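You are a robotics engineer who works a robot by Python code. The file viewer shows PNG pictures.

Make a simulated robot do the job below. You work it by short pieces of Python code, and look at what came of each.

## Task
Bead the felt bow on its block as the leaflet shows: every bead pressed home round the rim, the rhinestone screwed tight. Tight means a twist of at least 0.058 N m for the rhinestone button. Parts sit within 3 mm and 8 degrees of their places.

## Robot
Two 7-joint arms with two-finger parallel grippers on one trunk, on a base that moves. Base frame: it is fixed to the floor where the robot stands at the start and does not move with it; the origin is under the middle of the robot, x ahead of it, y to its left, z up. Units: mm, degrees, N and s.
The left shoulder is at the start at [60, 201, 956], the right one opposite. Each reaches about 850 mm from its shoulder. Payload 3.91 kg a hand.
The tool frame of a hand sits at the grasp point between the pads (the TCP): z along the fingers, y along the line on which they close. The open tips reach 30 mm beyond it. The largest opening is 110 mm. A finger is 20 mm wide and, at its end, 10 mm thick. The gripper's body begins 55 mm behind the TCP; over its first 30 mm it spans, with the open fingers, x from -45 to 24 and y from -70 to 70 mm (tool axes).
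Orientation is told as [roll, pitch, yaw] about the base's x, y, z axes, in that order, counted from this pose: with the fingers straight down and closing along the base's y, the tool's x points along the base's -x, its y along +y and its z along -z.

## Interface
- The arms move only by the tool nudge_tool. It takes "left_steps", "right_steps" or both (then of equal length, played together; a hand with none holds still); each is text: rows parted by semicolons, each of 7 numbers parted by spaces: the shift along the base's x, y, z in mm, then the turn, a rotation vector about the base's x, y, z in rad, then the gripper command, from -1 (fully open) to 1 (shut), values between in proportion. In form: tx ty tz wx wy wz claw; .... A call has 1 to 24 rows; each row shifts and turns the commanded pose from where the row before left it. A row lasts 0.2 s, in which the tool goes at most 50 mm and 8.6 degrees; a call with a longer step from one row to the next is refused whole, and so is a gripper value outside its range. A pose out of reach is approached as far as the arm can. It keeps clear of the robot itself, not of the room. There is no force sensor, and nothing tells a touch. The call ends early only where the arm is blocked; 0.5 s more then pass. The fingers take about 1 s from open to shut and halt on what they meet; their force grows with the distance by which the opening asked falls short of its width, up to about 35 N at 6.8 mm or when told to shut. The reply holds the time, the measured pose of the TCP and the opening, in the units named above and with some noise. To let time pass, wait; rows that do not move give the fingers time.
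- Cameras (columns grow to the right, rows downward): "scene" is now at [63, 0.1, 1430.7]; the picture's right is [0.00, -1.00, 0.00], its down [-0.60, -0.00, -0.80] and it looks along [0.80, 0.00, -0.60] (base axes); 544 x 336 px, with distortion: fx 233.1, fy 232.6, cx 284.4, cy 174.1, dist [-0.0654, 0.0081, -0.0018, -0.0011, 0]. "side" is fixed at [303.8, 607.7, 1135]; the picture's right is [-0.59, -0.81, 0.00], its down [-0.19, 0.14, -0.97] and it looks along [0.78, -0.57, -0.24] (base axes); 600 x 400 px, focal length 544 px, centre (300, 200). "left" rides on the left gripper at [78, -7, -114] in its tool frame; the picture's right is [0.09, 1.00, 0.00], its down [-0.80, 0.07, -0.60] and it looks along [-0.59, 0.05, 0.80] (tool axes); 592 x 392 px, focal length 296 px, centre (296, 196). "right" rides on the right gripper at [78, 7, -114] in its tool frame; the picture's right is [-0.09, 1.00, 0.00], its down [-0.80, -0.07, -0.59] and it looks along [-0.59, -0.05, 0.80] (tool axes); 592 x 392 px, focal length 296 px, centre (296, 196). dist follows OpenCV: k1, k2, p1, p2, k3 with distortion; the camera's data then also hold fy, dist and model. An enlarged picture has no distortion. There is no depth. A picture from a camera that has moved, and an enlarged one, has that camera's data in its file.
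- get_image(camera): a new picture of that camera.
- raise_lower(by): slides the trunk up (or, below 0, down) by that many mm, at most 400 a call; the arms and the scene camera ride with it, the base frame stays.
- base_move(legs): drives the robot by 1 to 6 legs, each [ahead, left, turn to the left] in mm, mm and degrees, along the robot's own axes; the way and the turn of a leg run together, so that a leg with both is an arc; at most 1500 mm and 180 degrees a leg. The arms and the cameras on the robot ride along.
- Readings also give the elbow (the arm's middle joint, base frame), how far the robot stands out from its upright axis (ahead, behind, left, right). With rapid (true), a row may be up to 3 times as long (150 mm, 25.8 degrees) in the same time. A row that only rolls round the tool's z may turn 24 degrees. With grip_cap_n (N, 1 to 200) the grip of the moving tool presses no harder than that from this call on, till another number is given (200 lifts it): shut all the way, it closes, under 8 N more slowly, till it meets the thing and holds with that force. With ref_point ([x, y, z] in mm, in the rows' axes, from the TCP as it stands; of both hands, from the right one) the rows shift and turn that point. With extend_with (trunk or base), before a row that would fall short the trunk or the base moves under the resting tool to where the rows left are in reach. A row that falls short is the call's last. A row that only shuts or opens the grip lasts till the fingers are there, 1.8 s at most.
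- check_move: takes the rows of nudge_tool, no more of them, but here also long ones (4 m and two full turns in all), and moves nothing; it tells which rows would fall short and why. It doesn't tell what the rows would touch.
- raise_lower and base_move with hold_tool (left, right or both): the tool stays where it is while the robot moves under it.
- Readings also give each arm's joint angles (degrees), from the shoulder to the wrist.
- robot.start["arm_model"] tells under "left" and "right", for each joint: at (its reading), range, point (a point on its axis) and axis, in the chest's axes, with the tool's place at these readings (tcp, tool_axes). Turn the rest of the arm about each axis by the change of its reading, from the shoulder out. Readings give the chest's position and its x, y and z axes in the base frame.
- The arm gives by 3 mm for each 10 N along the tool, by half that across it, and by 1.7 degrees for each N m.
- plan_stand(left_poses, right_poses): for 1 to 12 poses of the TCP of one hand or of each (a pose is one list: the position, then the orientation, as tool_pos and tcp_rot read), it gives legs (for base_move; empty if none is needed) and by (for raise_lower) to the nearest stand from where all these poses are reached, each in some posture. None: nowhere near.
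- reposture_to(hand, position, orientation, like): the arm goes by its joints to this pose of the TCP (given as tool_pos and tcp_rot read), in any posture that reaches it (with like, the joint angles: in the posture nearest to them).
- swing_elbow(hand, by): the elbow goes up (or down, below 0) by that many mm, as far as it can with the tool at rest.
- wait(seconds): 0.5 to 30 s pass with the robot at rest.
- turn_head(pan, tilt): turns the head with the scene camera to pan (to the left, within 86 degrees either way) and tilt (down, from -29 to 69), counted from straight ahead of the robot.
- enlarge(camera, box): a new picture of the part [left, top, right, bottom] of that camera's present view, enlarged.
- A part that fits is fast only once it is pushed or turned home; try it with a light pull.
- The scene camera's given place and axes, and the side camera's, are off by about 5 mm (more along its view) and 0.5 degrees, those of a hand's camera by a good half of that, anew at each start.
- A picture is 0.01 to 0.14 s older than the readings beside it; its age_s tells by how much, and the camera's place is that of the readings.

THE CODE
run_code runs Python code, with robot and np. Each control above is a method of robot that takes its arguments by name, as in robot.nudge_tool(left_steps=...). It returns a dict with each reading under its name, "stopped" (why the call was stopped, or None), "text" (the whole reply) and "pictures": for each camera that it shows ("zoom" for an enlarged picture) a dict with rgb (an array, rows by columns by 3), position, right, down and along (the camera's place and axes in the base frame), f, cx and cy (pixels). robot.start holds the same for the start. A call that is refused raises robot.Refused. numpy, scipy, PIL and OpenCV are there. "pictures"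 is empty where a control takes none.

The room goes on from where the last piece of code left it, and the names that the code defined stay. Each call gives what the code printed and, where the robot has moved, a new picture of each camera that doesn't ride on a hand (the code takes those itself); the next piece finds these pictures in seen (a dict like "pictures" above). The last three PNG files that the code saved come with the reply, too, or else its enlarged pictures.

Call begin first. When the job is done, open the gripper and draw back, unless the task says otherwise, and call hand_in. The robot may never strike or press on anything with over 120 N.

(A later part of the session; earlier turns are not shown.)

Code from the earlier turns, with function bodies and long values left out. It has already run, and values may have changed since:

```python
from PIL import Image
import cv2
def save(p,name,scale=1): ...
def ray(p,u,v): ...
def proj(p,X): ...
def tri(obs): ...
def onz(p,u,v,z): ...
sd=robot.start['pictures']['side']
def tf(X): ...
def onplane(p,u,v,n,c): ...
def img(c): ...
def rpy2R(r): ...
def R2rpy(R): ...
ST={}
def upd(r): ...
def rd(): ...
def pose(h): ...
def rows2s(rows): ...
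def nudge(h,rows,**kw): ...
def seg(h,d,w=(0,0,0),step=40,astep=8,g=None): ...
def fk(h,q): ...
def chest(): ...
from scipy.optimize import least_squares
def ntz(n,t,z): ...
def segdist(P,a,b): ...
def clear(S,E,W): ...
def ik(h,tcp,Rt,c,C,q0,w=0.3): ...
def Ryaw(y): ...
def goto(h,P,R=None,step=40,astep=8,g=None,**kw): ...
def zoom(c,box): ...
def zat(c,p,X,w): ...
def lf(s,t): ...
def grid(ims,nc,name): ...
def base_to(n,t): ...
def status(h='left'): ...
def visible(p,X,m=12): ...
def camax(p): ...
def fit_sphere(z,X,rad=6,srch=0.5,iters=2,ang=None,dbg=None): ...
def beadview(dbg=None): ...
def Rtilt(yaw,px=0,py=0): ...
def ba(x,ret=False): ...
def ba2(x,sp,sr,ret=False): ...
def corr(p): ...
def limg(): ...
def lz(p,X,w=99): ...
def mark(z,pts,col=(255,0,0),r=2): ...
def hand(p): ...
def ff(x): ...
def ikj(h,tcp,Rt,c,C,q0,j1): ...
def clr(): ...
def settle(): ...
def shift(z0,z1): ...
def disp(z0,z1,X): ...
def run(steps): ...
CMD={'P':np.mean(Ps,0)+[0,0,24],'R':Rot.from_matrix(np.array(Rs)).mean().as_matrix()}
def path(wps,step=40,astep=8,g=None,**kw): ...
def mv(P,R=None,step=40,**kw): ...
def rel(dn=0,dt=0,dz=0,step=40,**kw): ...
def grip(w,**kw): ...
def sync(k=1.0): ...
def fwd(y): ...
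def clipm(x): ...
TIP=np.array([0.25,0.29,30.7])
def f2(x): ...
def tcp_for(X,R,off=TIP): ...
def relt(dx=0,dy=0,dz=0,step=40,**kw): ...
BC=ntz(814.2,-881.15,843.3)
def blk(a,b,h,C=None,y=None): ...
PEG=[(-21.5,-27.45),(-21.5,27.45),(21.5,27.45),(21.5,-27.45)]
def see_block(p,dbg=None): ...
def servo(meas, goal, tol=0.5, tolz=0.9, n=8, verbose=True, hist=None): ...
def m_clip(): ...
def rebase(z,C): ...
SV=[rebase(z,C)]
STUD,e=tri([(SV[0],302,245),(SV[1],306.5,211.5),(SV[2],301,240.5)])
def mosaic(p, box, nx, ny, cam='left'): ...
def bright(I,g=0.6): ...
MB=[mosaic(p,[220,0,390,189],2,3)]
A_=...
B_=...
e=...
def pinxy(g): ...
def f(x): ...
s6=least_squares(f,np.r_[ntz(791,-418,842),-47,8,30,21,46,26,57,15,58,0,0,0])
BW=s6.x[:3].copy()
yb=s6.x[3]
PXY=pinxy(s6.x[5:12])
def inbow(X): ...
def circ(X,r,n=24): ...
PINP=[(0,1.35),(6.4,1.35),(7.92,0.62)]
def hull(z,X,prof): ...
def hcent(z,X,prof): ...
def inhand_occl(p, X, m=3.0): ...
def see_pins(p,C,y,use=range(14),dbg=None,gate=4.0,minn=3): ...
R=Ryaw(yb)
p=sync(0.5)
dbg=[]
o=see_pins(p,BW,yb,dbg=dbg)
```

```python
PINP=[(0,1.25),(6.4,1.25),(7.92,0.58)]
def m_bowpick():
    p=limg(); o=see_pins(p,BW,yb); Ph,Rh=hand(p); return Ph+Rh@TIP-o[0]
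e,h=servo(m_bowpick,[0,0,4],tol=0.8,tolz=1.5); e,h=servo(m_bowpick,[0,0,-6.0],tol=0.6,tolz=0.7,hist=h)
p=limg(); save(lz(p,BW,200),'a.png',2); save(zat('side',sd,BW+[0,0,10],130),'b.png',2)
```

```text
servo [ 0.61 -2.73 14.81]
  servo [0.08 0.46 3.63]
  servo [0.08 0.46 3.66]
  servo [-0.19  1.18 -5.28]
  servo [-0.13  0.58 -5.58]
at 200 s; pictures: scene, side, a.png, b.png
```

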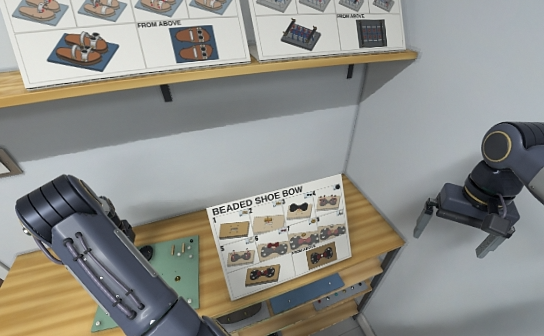

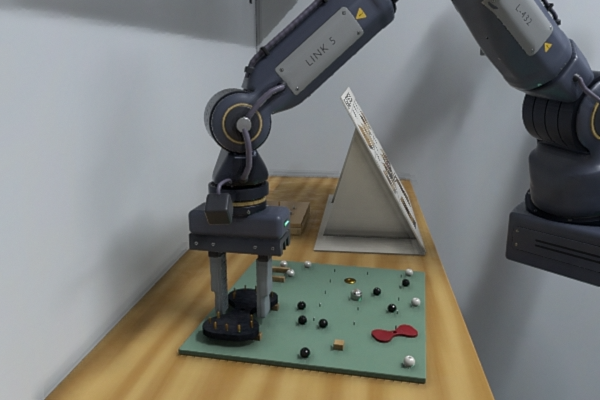

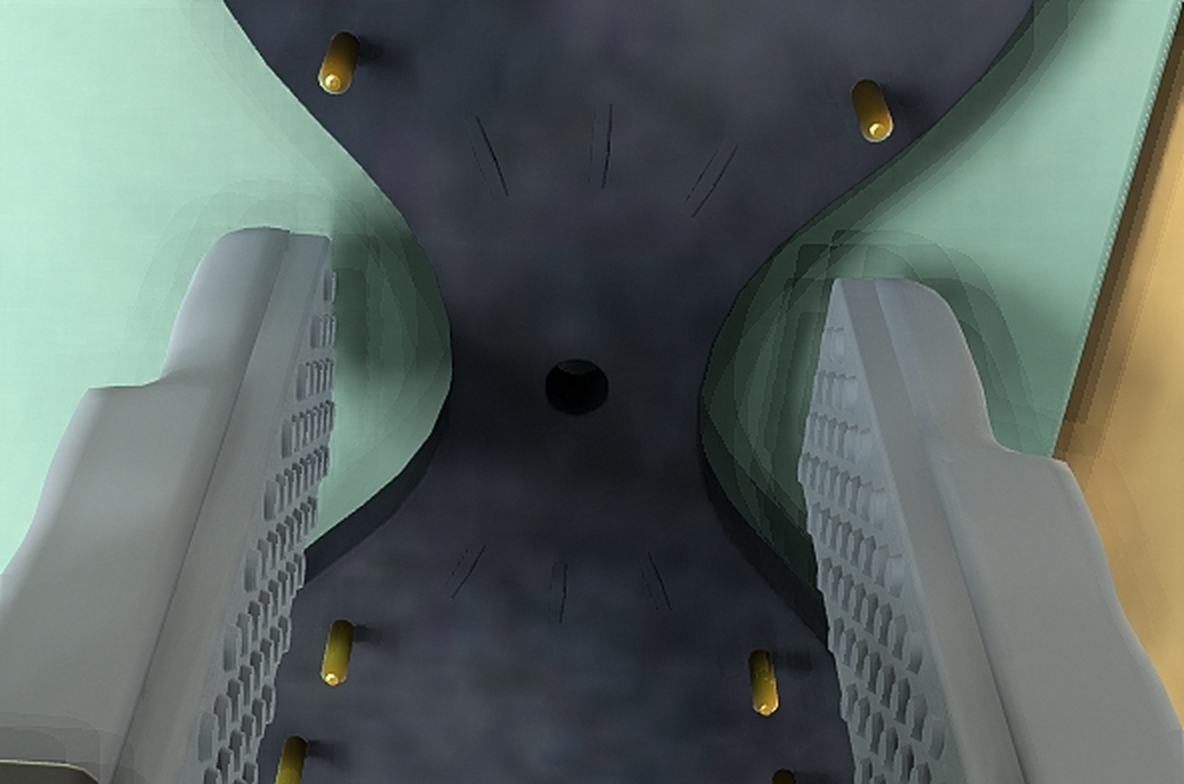

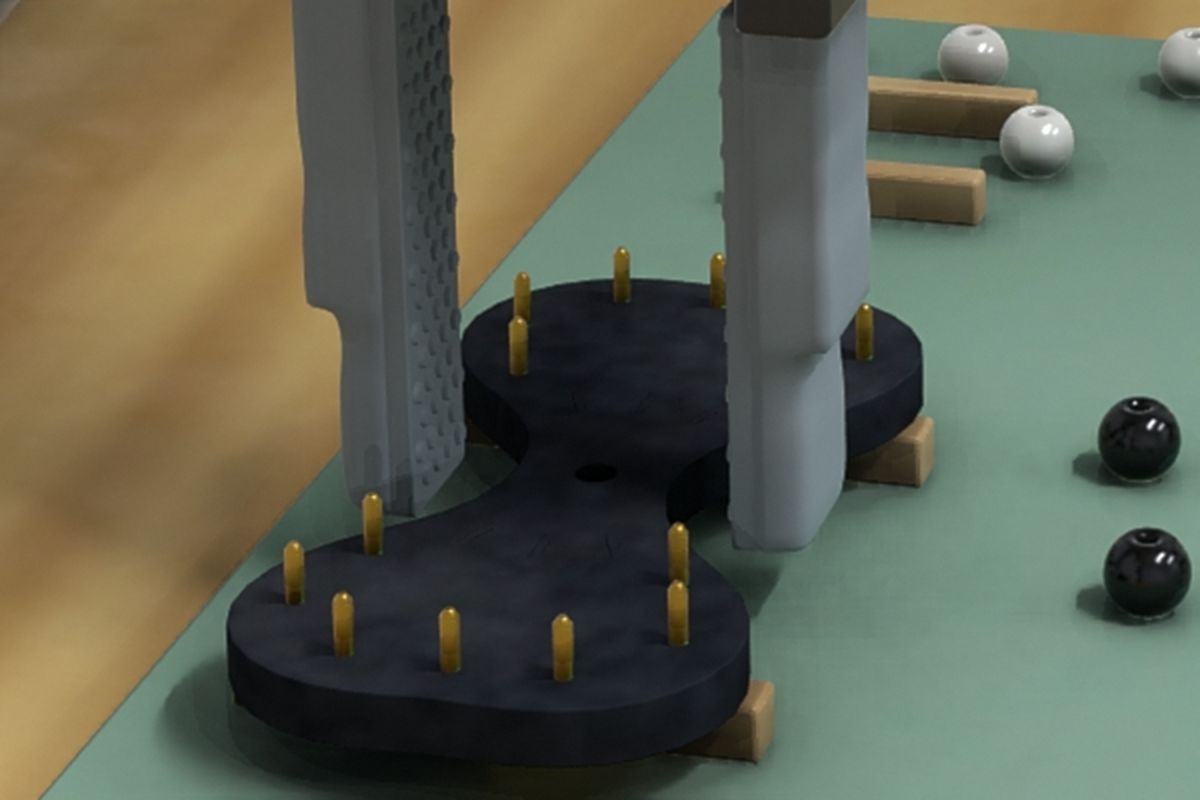

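```python
grip(0,grip_cap_n=22); print(ST['left_width'])
rel(dz=10,step=5); rel(dz=30,step=15); settle()
def held_bow(dbg=None):
    p=limg(); Ph,Rh=hand(p); o=see_pins(p,Ph+Rh@(TIP-[0,0,5.6]),R2rpy(Rh)[2],dbg=dbg); return Rh.T@(o[0]-Ph),o[1]-R2rpy(Rh)[2],o[2],o[3]
dbg=[]; hb=held_bow(dbg); print(hb); grid(dbg,5,'a.png'); p=limg(); save(zat('side',sd,hand(p)[0]-[0,0,20],130),'b.png',2)
```

```text
26.5
(array([-0.21,  0.14, 24.13]), np.float64(-0.020442655852725977), [0, 1, 2, 3, 4, 5, 6], 0.38541564168385417)
at 204 s; pictures: scene, side, a.png, b.png
```

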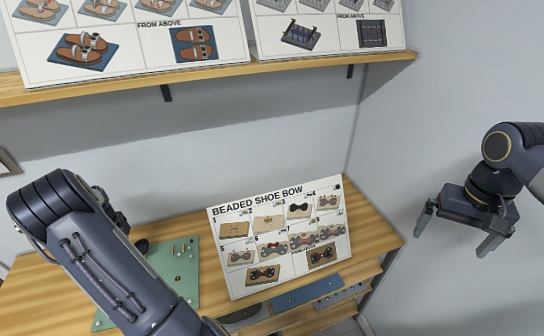

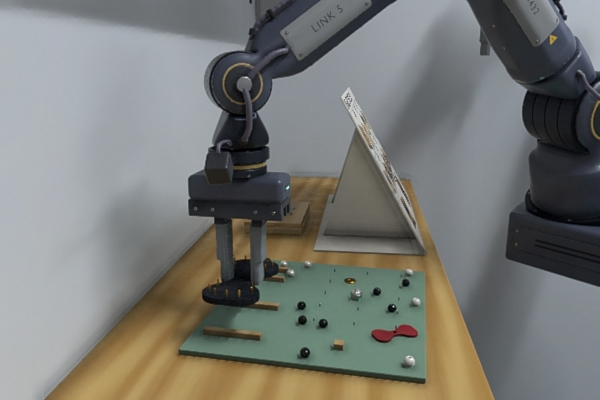

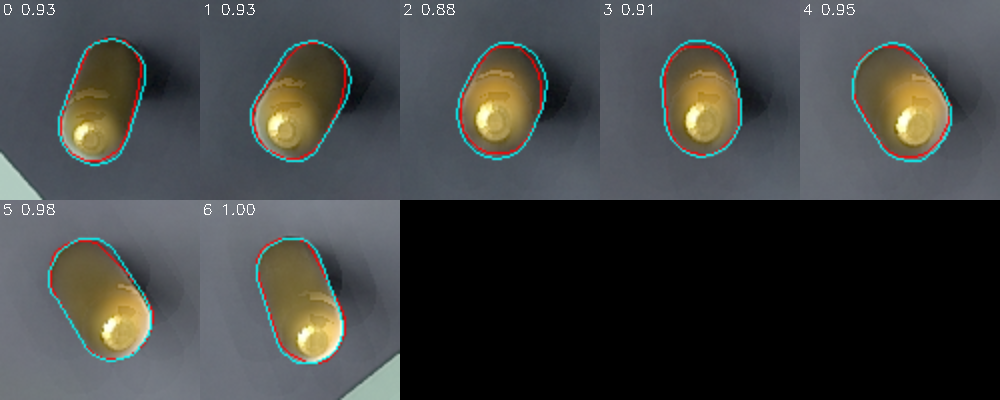

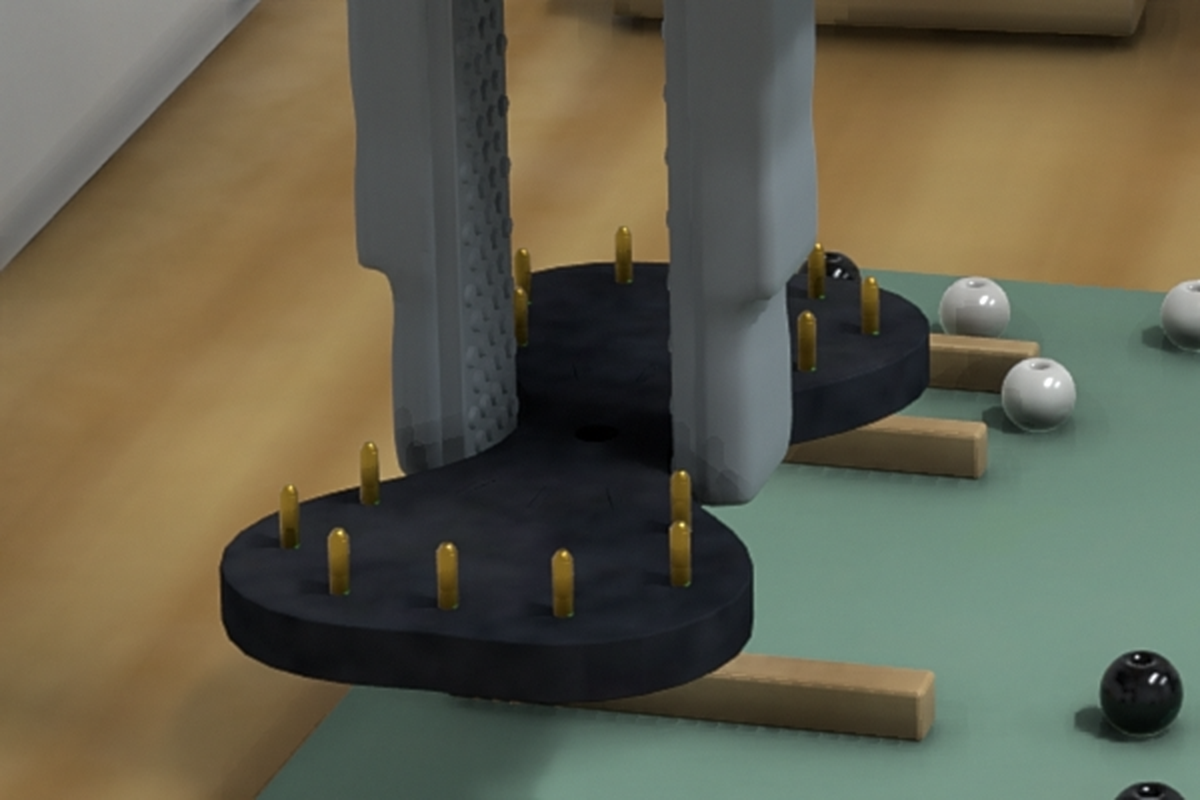

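```python
HB=hb[0]+np.array([0.2,0,8.0]); BY=-43.28; R=Ryaw(BY)
path([(ntz(800,-470,945),R),(ntz(815,-620,945),),(tcp_for(STUD+[0,0,30]-14*fwd(BY),R,HB),)]); sync(); status()
mv(tcp_for(STUD+[0,0,7]-14*fwd(BY),R,HB),step=10); settle(); p=sync(0.5); save(p,'a.png',2)
dbg=[]; C,y,n,e=see_block(p,dbg); print(tf(C),y,n,e); grid(dbg,4,'c.png'); Ph,Rh=hand(p); print(tf(Ph+Rh@HB-(C+STUD-BC)))
save(zat('side',sd,BC+[0,0,15],100),'b.png',2)
```

```text
left ntz [ 811.79 -865.9   926.5 ] rpy [0.1, -0.4, -43.4] w 26.4 q [20.0, 40.7, 3.3, 75.7, -24.5, 59.4, -50.6] elb [ 604.32 -688.95 1289.91] {'leaf': 69, 'shelf': 92, 'wall': 95}
Traceback (most recent call last):
  File "code48", line 5, in <module>
    dbg=[]; C,y,n,e=see_block(p,dbg); print(tf(C),y,n,e); grid(dbg,4,'c.png'); Ph,Rh=hand(p); print(tf(Ph+Rh@HB-(C+STUD-BC)))
                    ~~~~~~~~~^^^^^^^
  File "code38", line 29, in see_block
    s=least_squares(lambda x:np.concatenate([proj(z,blk(a,b,2.9,x[:3],x[3]))-uv for z,a,b,uv in obs]),np.r_[BC,BY])
  File "code38", line 29, in <lambda>
    s=least_squares(lambda x:np.concatenate([proj(z,blk(a,b,2.9,x[:3],x[3]))-uv for z,a,b,uv in obs]),np.r_[BC,BY])
                             ~~~~~~~~~~~~~~^^^^^^^^^^^^^^^^^^^^^^^^^^^^^^^^^^^^^^^^^^^^^^^^^^^^^^^^^^
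ValueError: need at least one array to concatenate
at 209 s; pictures: scene, side, a.png
```

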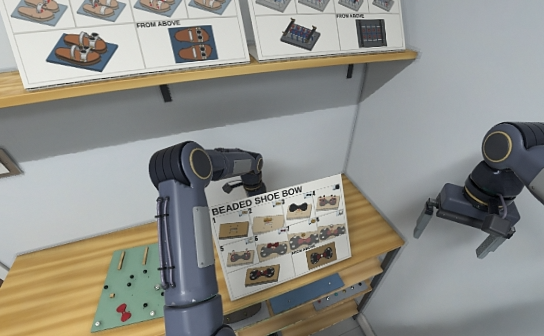

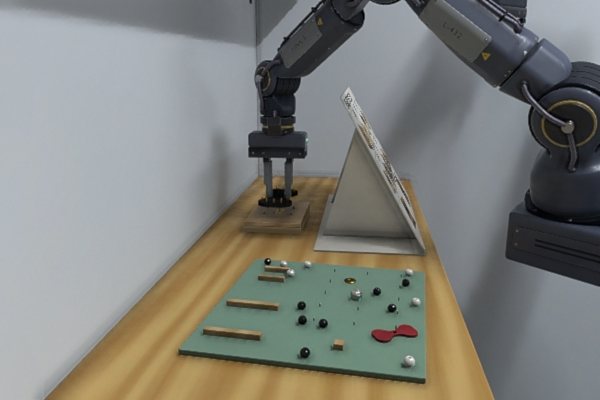

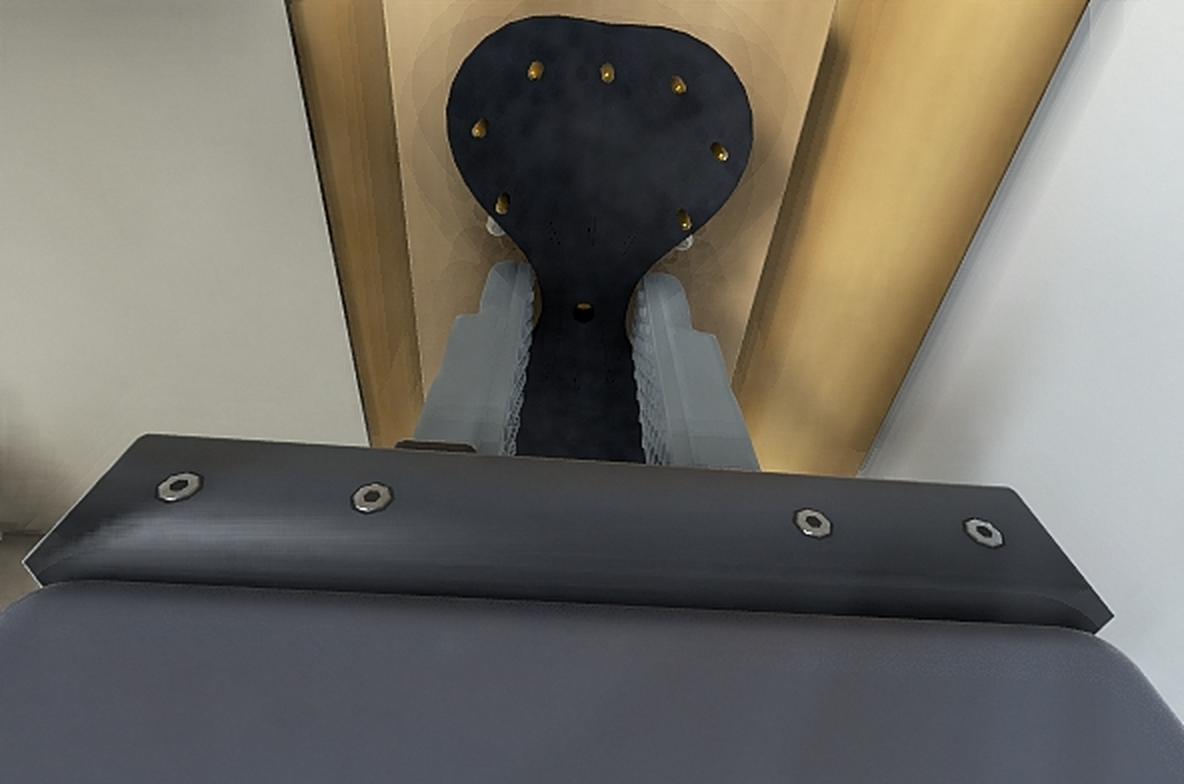

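```python
mv(CMD['P']-5*fwd(BY),step=5); settle(); p=limg()
dbg=[]; C,y,n,e=see_block(p,dbg); print(tf(C),y,n,e); grid(dbg,4,'c.png'); Ph,Rh=hand(p); print(tf(Ph+Rh@HB-(C+STUD-BC)))
save(zat('side',sd,BC+[0,0,15],100),'b.png',2); save(lz(p,blk(-15,0,0),150),'a.png',2)
```

```text
Traceback (most recent call last):
  File "code49", line 3, in <module>
    dbg=[]; C,y,n,e=see_block(p,dbg); print(tf(C),y,n,e); grid(dbg,4,'c.png'); Ph,Rh=hand(p); print(tf(Ph+Rh@HB-(C+STUD-BC)))
                    ~~~~~~~~~^^^^^^^
  File "code38", line 29, in see_block
    s=least_squares(lambda x:np.concatenate([proj(z,blk(a,b,2.9,x[:3],x[3]))-uv for z,a,b,uv in obs]),np.r_[BC,BY])
  File "code38", line 29, in <lambda>
    s=least_squares(lambda x:np.concatenate([proj(z,blk(a,b,2.9,x[:3],x[3]))-uv for z,a,b,uv in obs]),np.r_[BC,BY])
                             ~~~~~~~~~~~~~~^^^^^^^^^^^^^^^^^^^^^^^^^^^^^^^^^^^^^^^^^^^^^^^^^^^^^^^^^^
ValueError: need at least one array to concatenate
at 210 s; pictures: scene, side, 710_zoom.png, 711_zoom.png, 712_zoom.png
```

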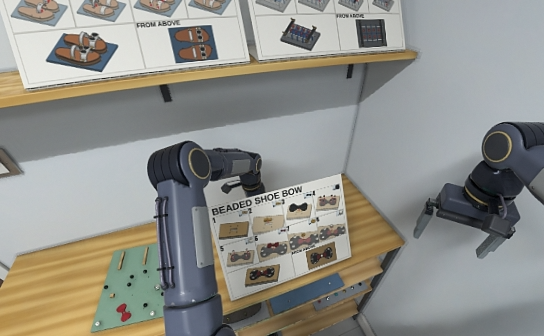

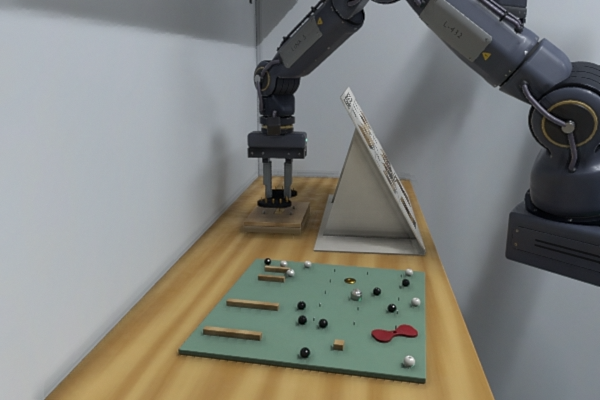

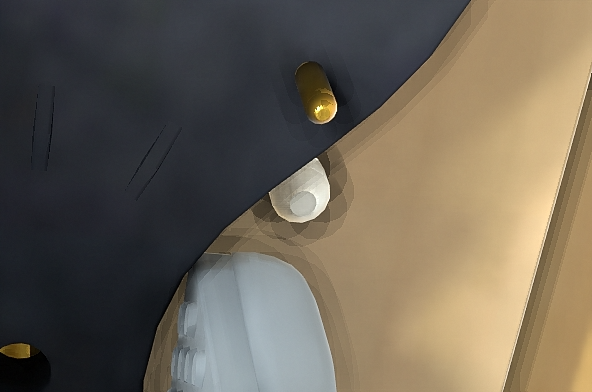

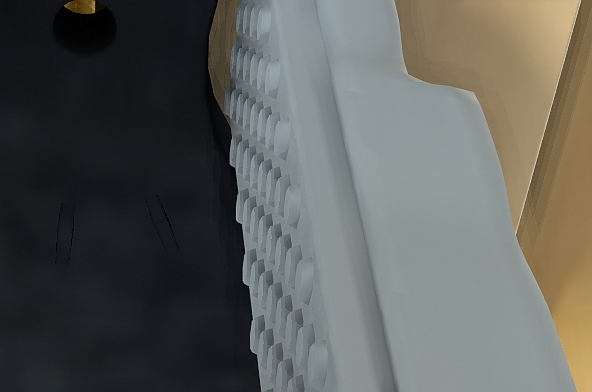

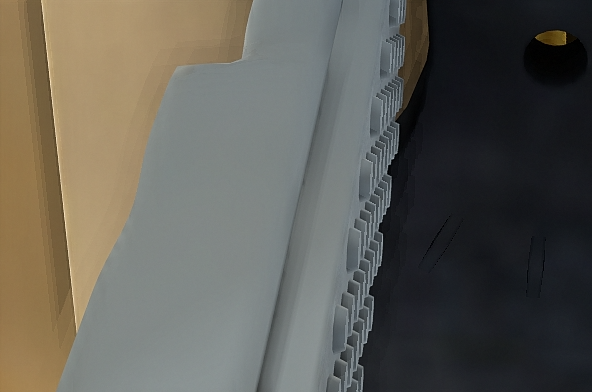

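```python
p=limg(); M=mosaic(p,[200,90,392,180],2,2); Image.fromarray(bright(M['rgb'],0.8)).save('a.png'); save(zat('side',sd,BC+[0,0,15],100),'b.png',2)
print([proj(M,blk(a,b,5.8)) for a,b in PEG[:2]], proj(M,hand(p)[0]+hand(p)[1]@hb[0]))
```

```text
[array([281.55, 188.36]), array([835.99, 234.19])] [551.06 405.29]
at 210 s; pictures: a.png, b.png
```

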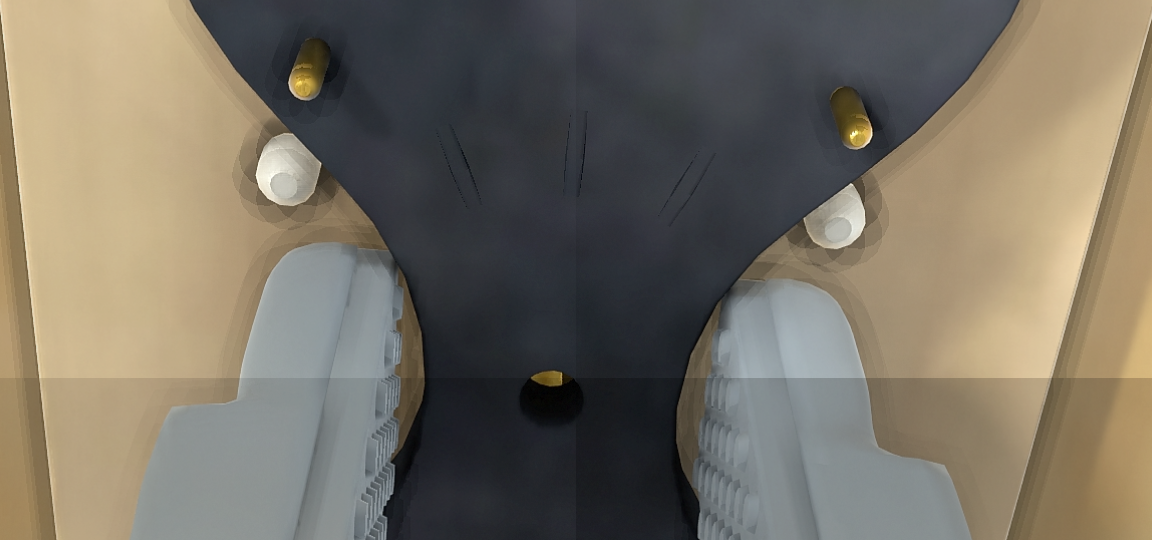

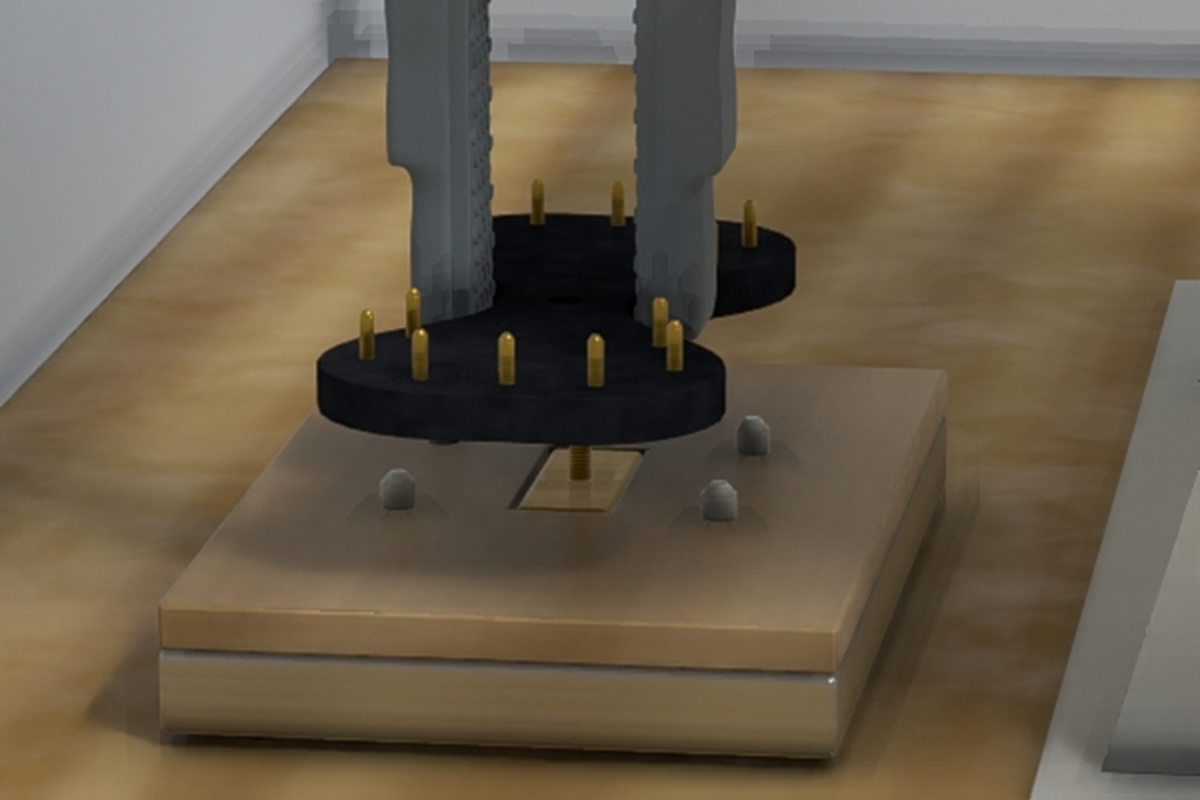

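```python
Ph,Rh=hand(p)
def ray_in_hand(z,u,v,zt,h=None):
    Ph,Rh=hand(z) if h is None else h; o,d=ray(z,u,v); o=Rh.T@(o-Ph); d=Rh.T@d; return o+d*(zt-o[2])/d[2]
ht=ray_in_hand(M,551.5,398.5,24.6); print(ht); HB=ht+[0,0,8]
s=least_squares(lambda x:np.r_[proj(M,blk(*PEG[0],5.8,x[:3],x[3]))-[284.5,187.5],proj(M,blk(*PEG[1],5.8,x[:3],x[3]))-[838.5,229.5]],np.r_[BC,BY]); print(tf(s.x[:3]),s.x[3])
e=Ph+Rh@HB-(s.x[:3]+STUD-BC); print(tf(e))
mv(CMD['P']-e*[1,1,0],step=7); mv(CMD['P']+[0,0,1.5-e[2]],step=3); settle(); p=limg()
M2=mosaic(p,[200,90,392,180],2,2); Image.fromarray(bright(M2['rgb'],0.6)).save('a.png'); save(zat('side',sd,BC+[0,0,15],100),'b.png',2)
print(tf(hand(p)[0]+hand(p)[1]@HB-STUD))
```

```text
[ 0.19  0.14 24.6 ]
[ 814.6  -881.    842.92] -42.86104650610653
[-0.28 16.93  7.44]
[2.29 3.12 2.01]
at 212 s; pictures: scene, side, a.png, b.png
```

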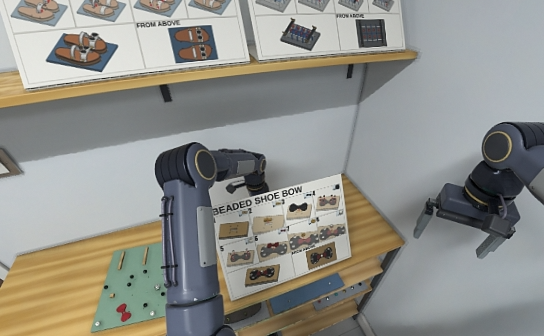

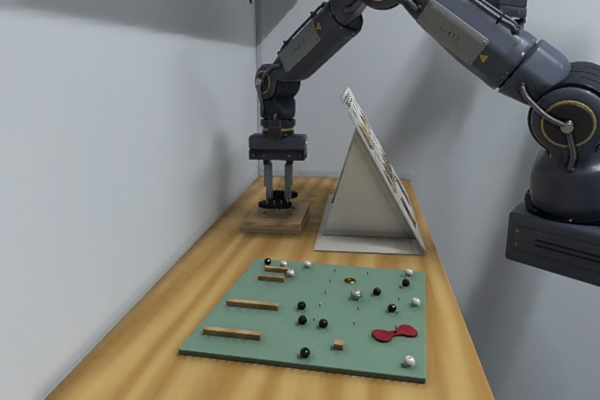

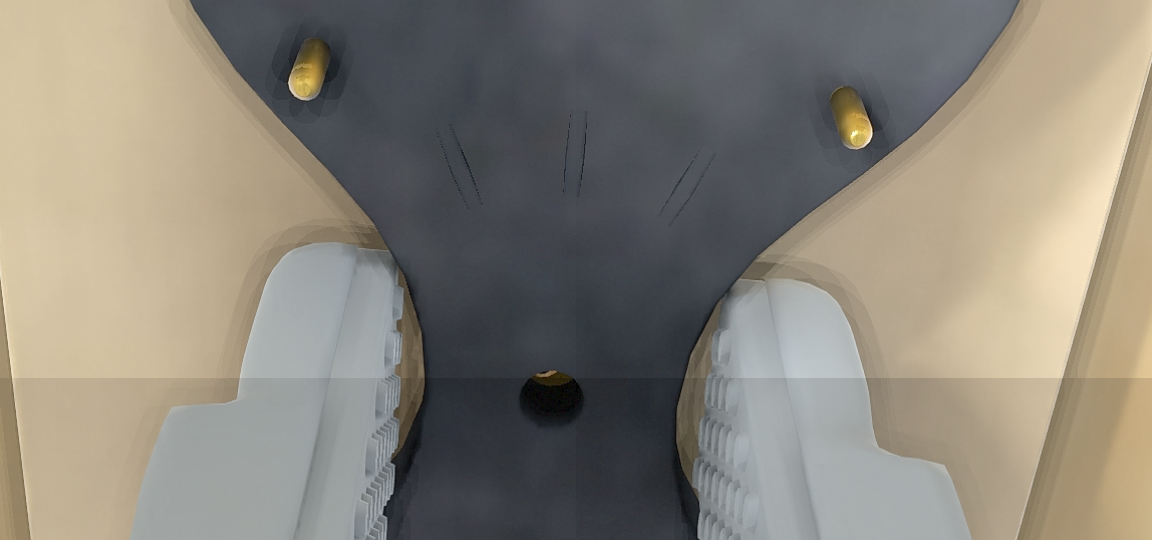

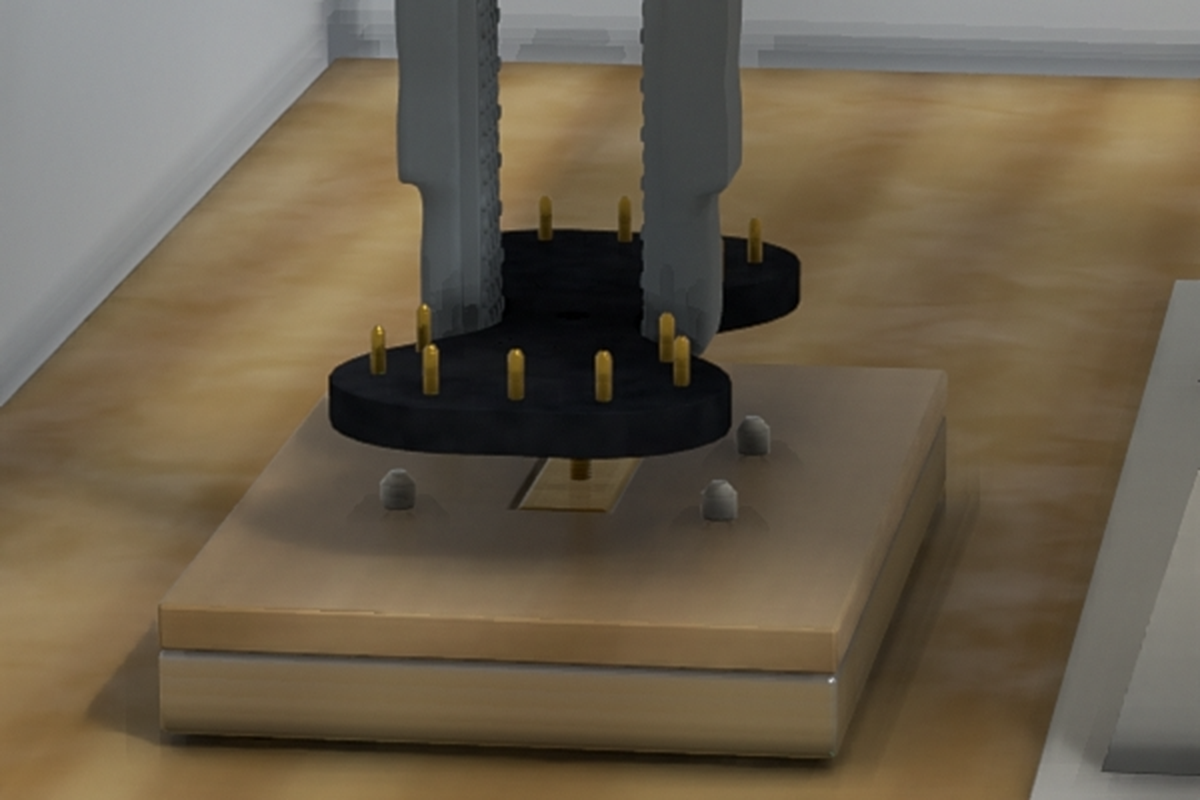

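```python
def holeview(name,X=None,w=40,k=14):
    p=limg(); Ph,Rh=hand(p); X=Ph+Rh@(HB-[0,0,6]) if X is None else X
    z=lz(p,X); u,v=proj(z,X); u=int(u); v=int(v); q=dict(z); q['f']=z['f']*k/2; q['cx']=(z['cx']-(u-2*w))*k/2; q['cy']=(z['cy']-(v-w*3//2))*k/2
    q['rgb']=cv2.resize(bright(z['rgb'][v-w*3//2:v+w*3//2,u-2*w:u+2*w],0.55),None,fx=k/2,fy=k/2,interpolation=cv2.INTER_CUBIC); return q
q=holeview('a'); Ph,Rh=hand(q); I=q['rgb'].copy()
for h_,r_,col in [(1.5,1.0,(255,0,0)),(3.0,2.0,(0,255,0)),(0,2.75,(0,255,255)),(-8,2.75,(0,255,255))]:
    cv2.polylines(I,[proj(q,circ(Ph+Rh@(HB+[0,0,h_]),r_,48)).round().astype('int32')],True,col,1)
Image.fromarray(I).save('a.png'); print(q['f']/np.linalg.norm(q['position']-STUD))
```

```text
Traceback (most recent call last):
  File "code52", line 6, in <module>
    q=holeview('a'); Ph,Rh=hand(q); I=q['rgb'].copy()
                           ~~~~^^^
  File "code22", line 6, in hand
    o,A=p['raw']; U,_,Vt=np.linalg.svd(A@MA.T); R=U@Vt; return o-R@MP,R
        ~^^^^^^^
KeyError: 'raw'
at 212 s; pictures: 731_zoom.png
```

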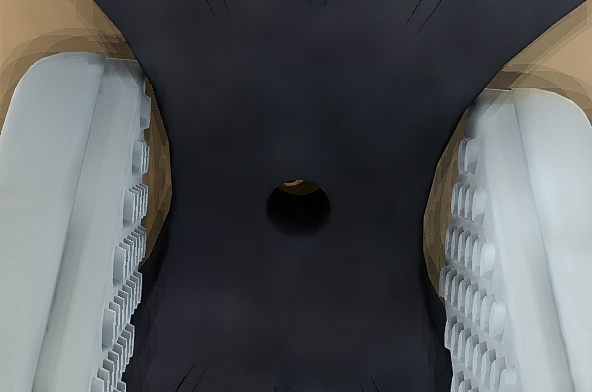

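```python
def lz(p,X,w=99):
    z=zat('left',p,X,w)
    for k in('position','right','down','along','raw'): z[k]=p[k]
    return z
def ov(q,items):
    Ph,Rh=hand(q); I=q['rgb'].copy()
    for h_,r_,col in items: cv2.polylines(I,[proj(q,circ(Ph+Rh@(HB+[0,0,h_]),r_,48)).round().astype('int32')],True,col,1)
    return I
q=holeview('a'); Image.fromarray(ov(q,[(1.5,1.0,(255,0,0)),(3.0,2.0,(0,255,0)),(0,2.75,(0,255,255)),(-8,2.75,(0,255,255))])).save('a.png'); print(q['f']/np.linalg.norm(q['position']-STUD))
```

```text
75.3783802805087
at 212 s; pictures: a.png
```

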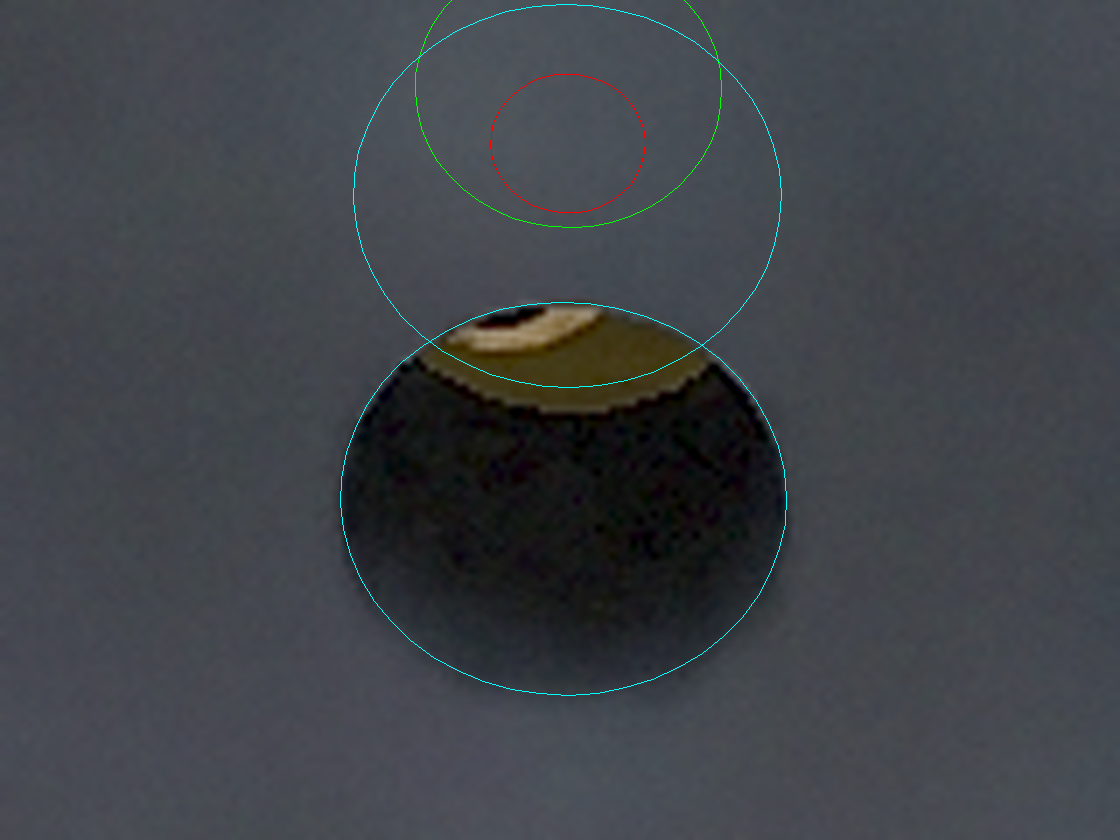

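```python
rel(-1.0,-1.6,0,step=2); settle(); q=holeview('a'); Image.fromarray(ov(q,[(1.5,1.0,(255,0,0)),(3.0,2.0,(0,255,0))])).save('a.png'); save(zat('side',sd,BC+[0,0,15],100),'b.png',2)
print(tf(hand(q)[0]+hand(q)[1]@HB-STUD),tf(pose('left')[0]+pose('left')[1]@HB-STUD))
```

```text
[ 1.56 -1.58  2.33] [ 2.87 -0.42  2.01]
at 213 s; pictures: scene, side, a.png, b.png
```

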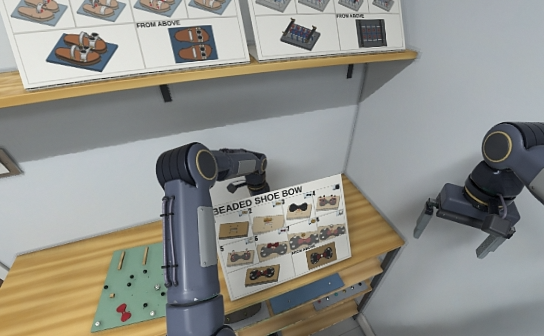

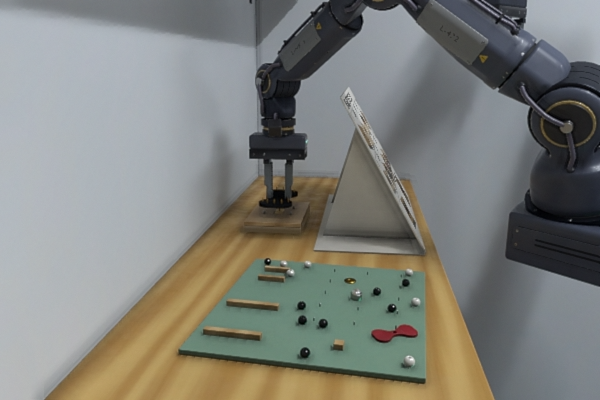

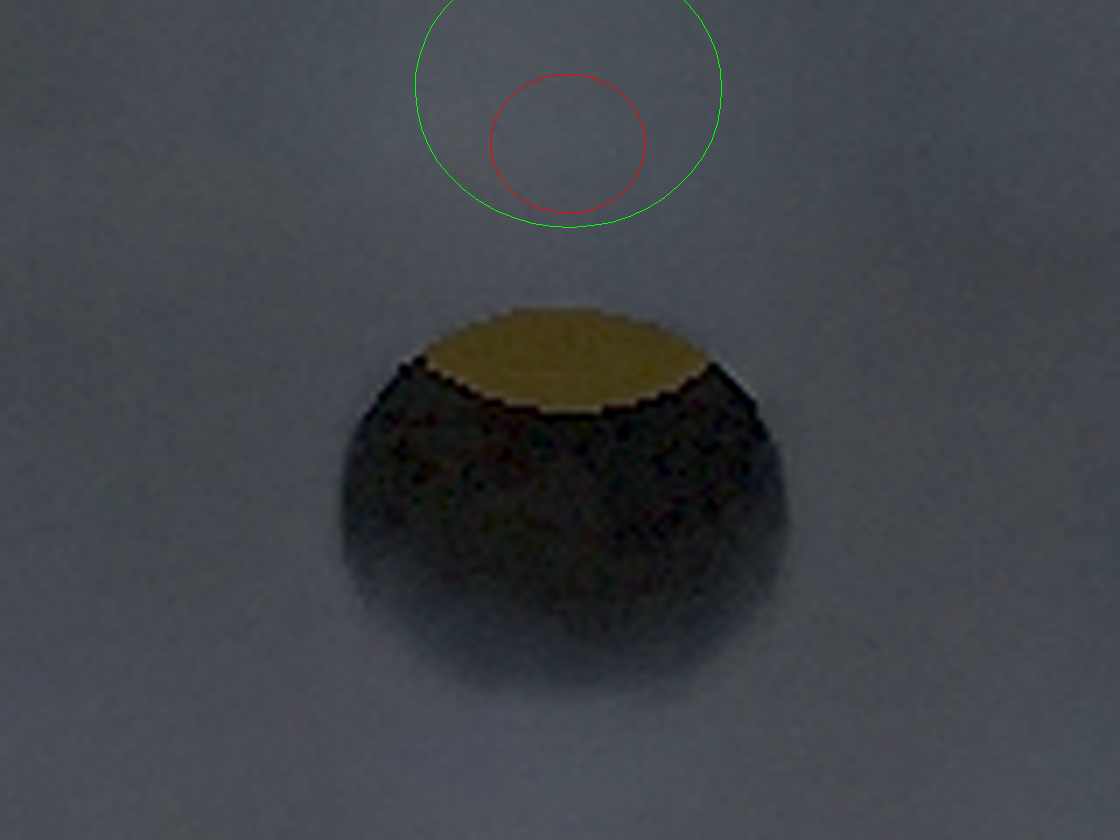

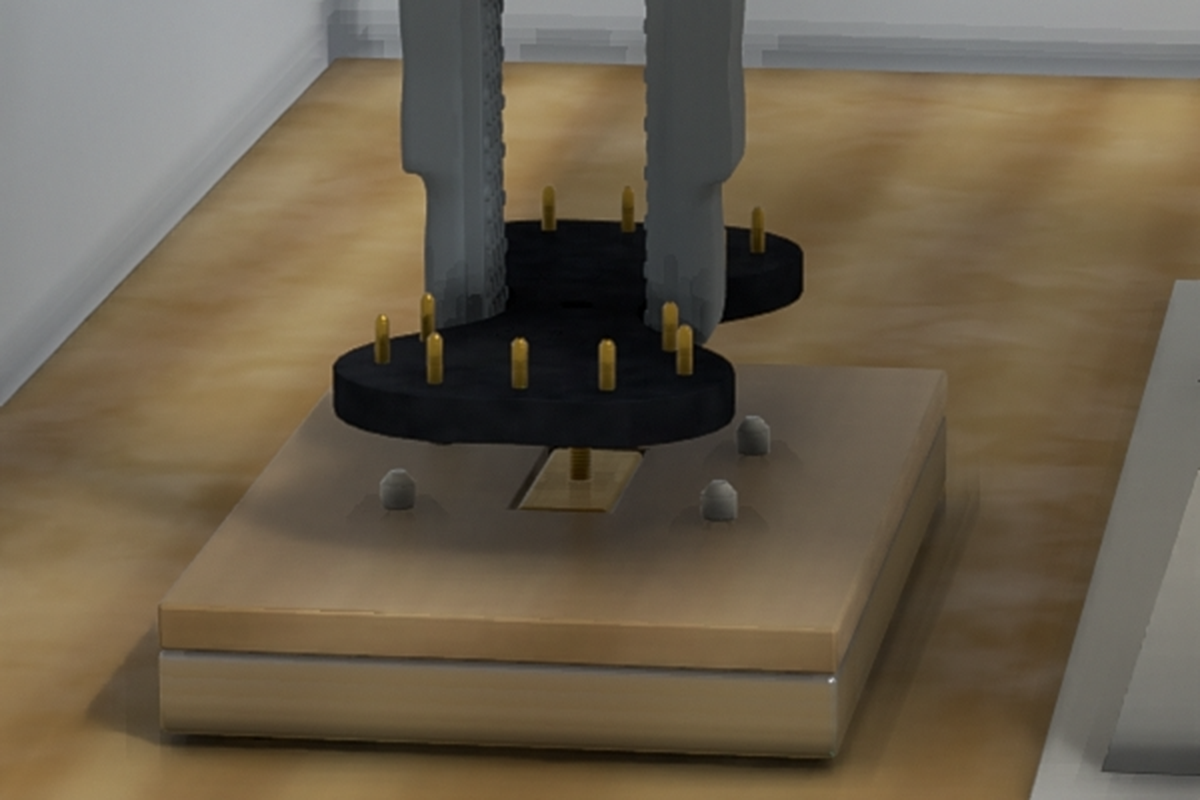

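```python
rel(-0.3,0.7,0,step=2); rel(0,0,-5,step=2); settle(); q=holeview('a'); Image.fromarray(ov(q,[(-4,1.0,(255,0,0)),(-2.5,2.0,(0,255,0))])).save('a.png'); save(zat('side',sd,BC+[0,0,15],100),'b.png',2)
print(held_bow())
```

```text
(array([-0.18,  0.14, 24.34]), np.float64(-0.027773655524967467), [0, 1, 2, 3, 4, 5, 6], 0.4124175854897317)
at 215 s; pictures: scene, side, a.png, b.png
```

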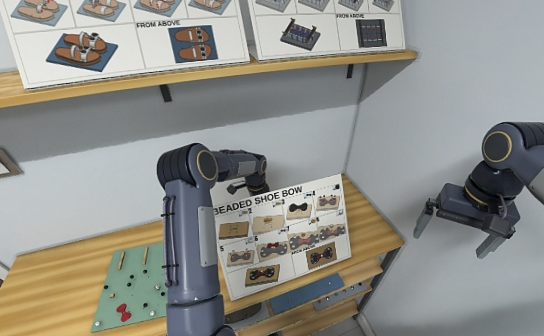

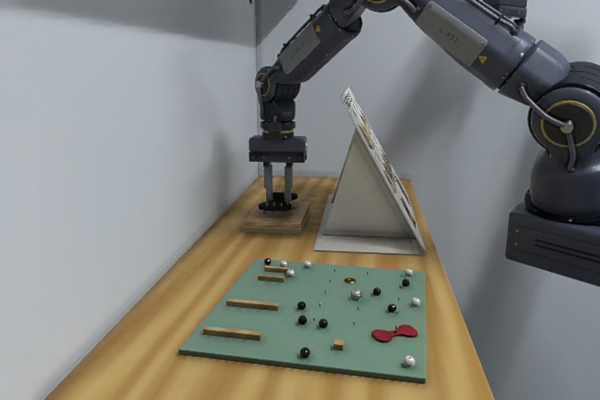

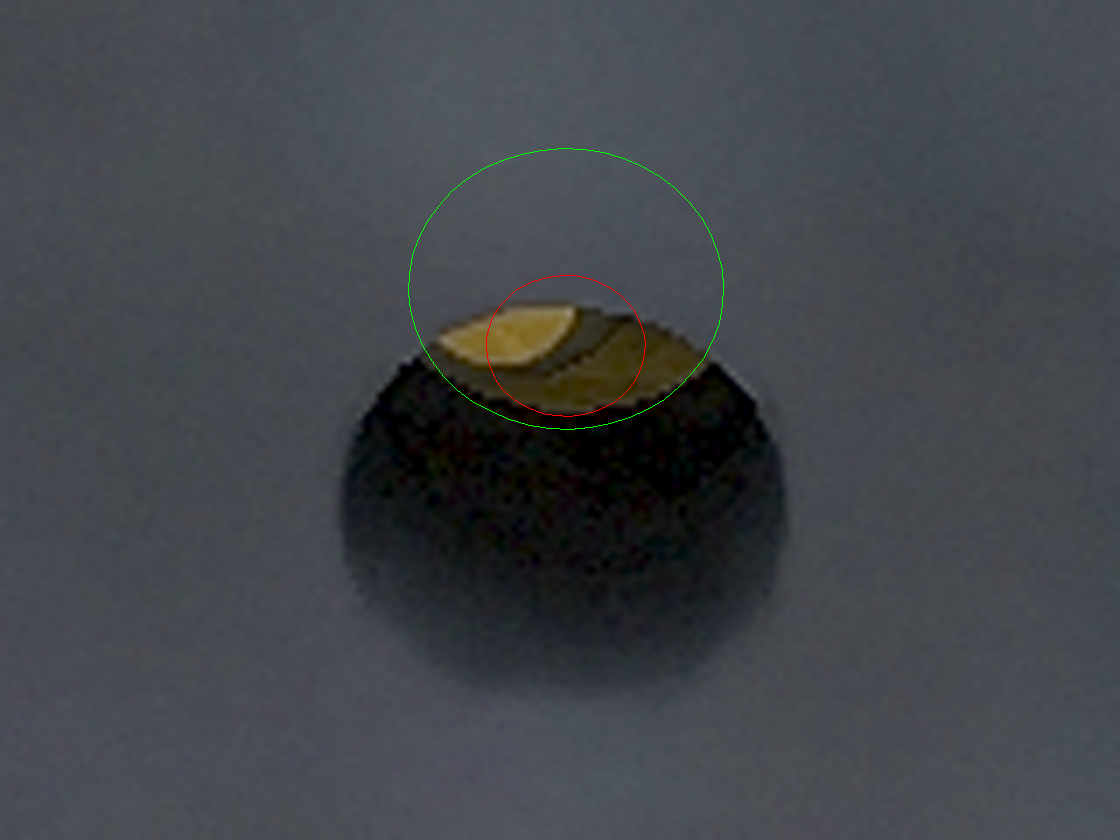

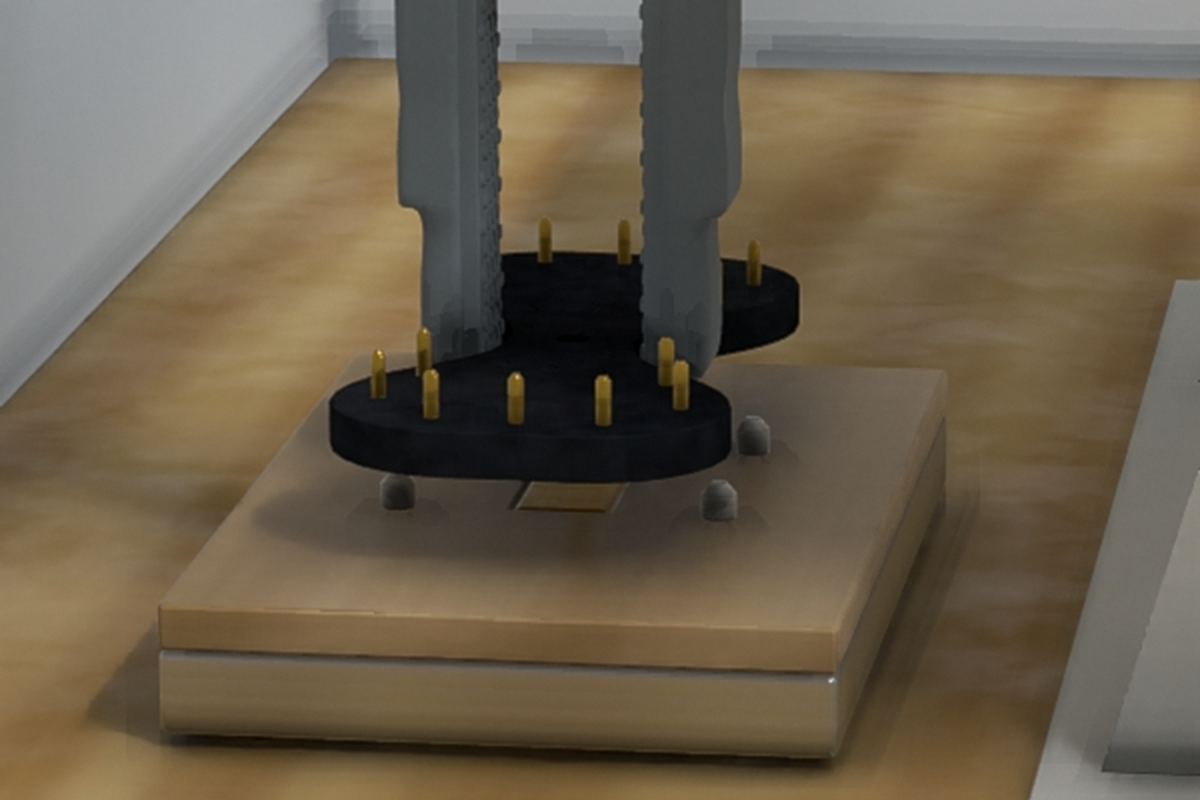

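```python
rel(-0.5,0.3,-2,step=2); rel(0,0,-8,step=2.5); settle(); p=limg(); M=mosaic(p,[200,70,392,190],2,2); Image.fromarray(bright(M['rgb'],0.7)).save('a.png'); save(zat('side',sd,BC+[0,0,15],100),'b.png',2)
print(held_bow(),tf(hand(p)[0]+hand(p)[1]@HB-BC))
```

```text
(array([-0.18,  0.15, 24.33]), np.float64(-0.021666661948522403), [0, 1, 2, 3, 4, 5, 6], 0.42140814010511873) [-0.92  1.26  9.41]
at 217 s; pictures: scene, side, a.png, b.png
```

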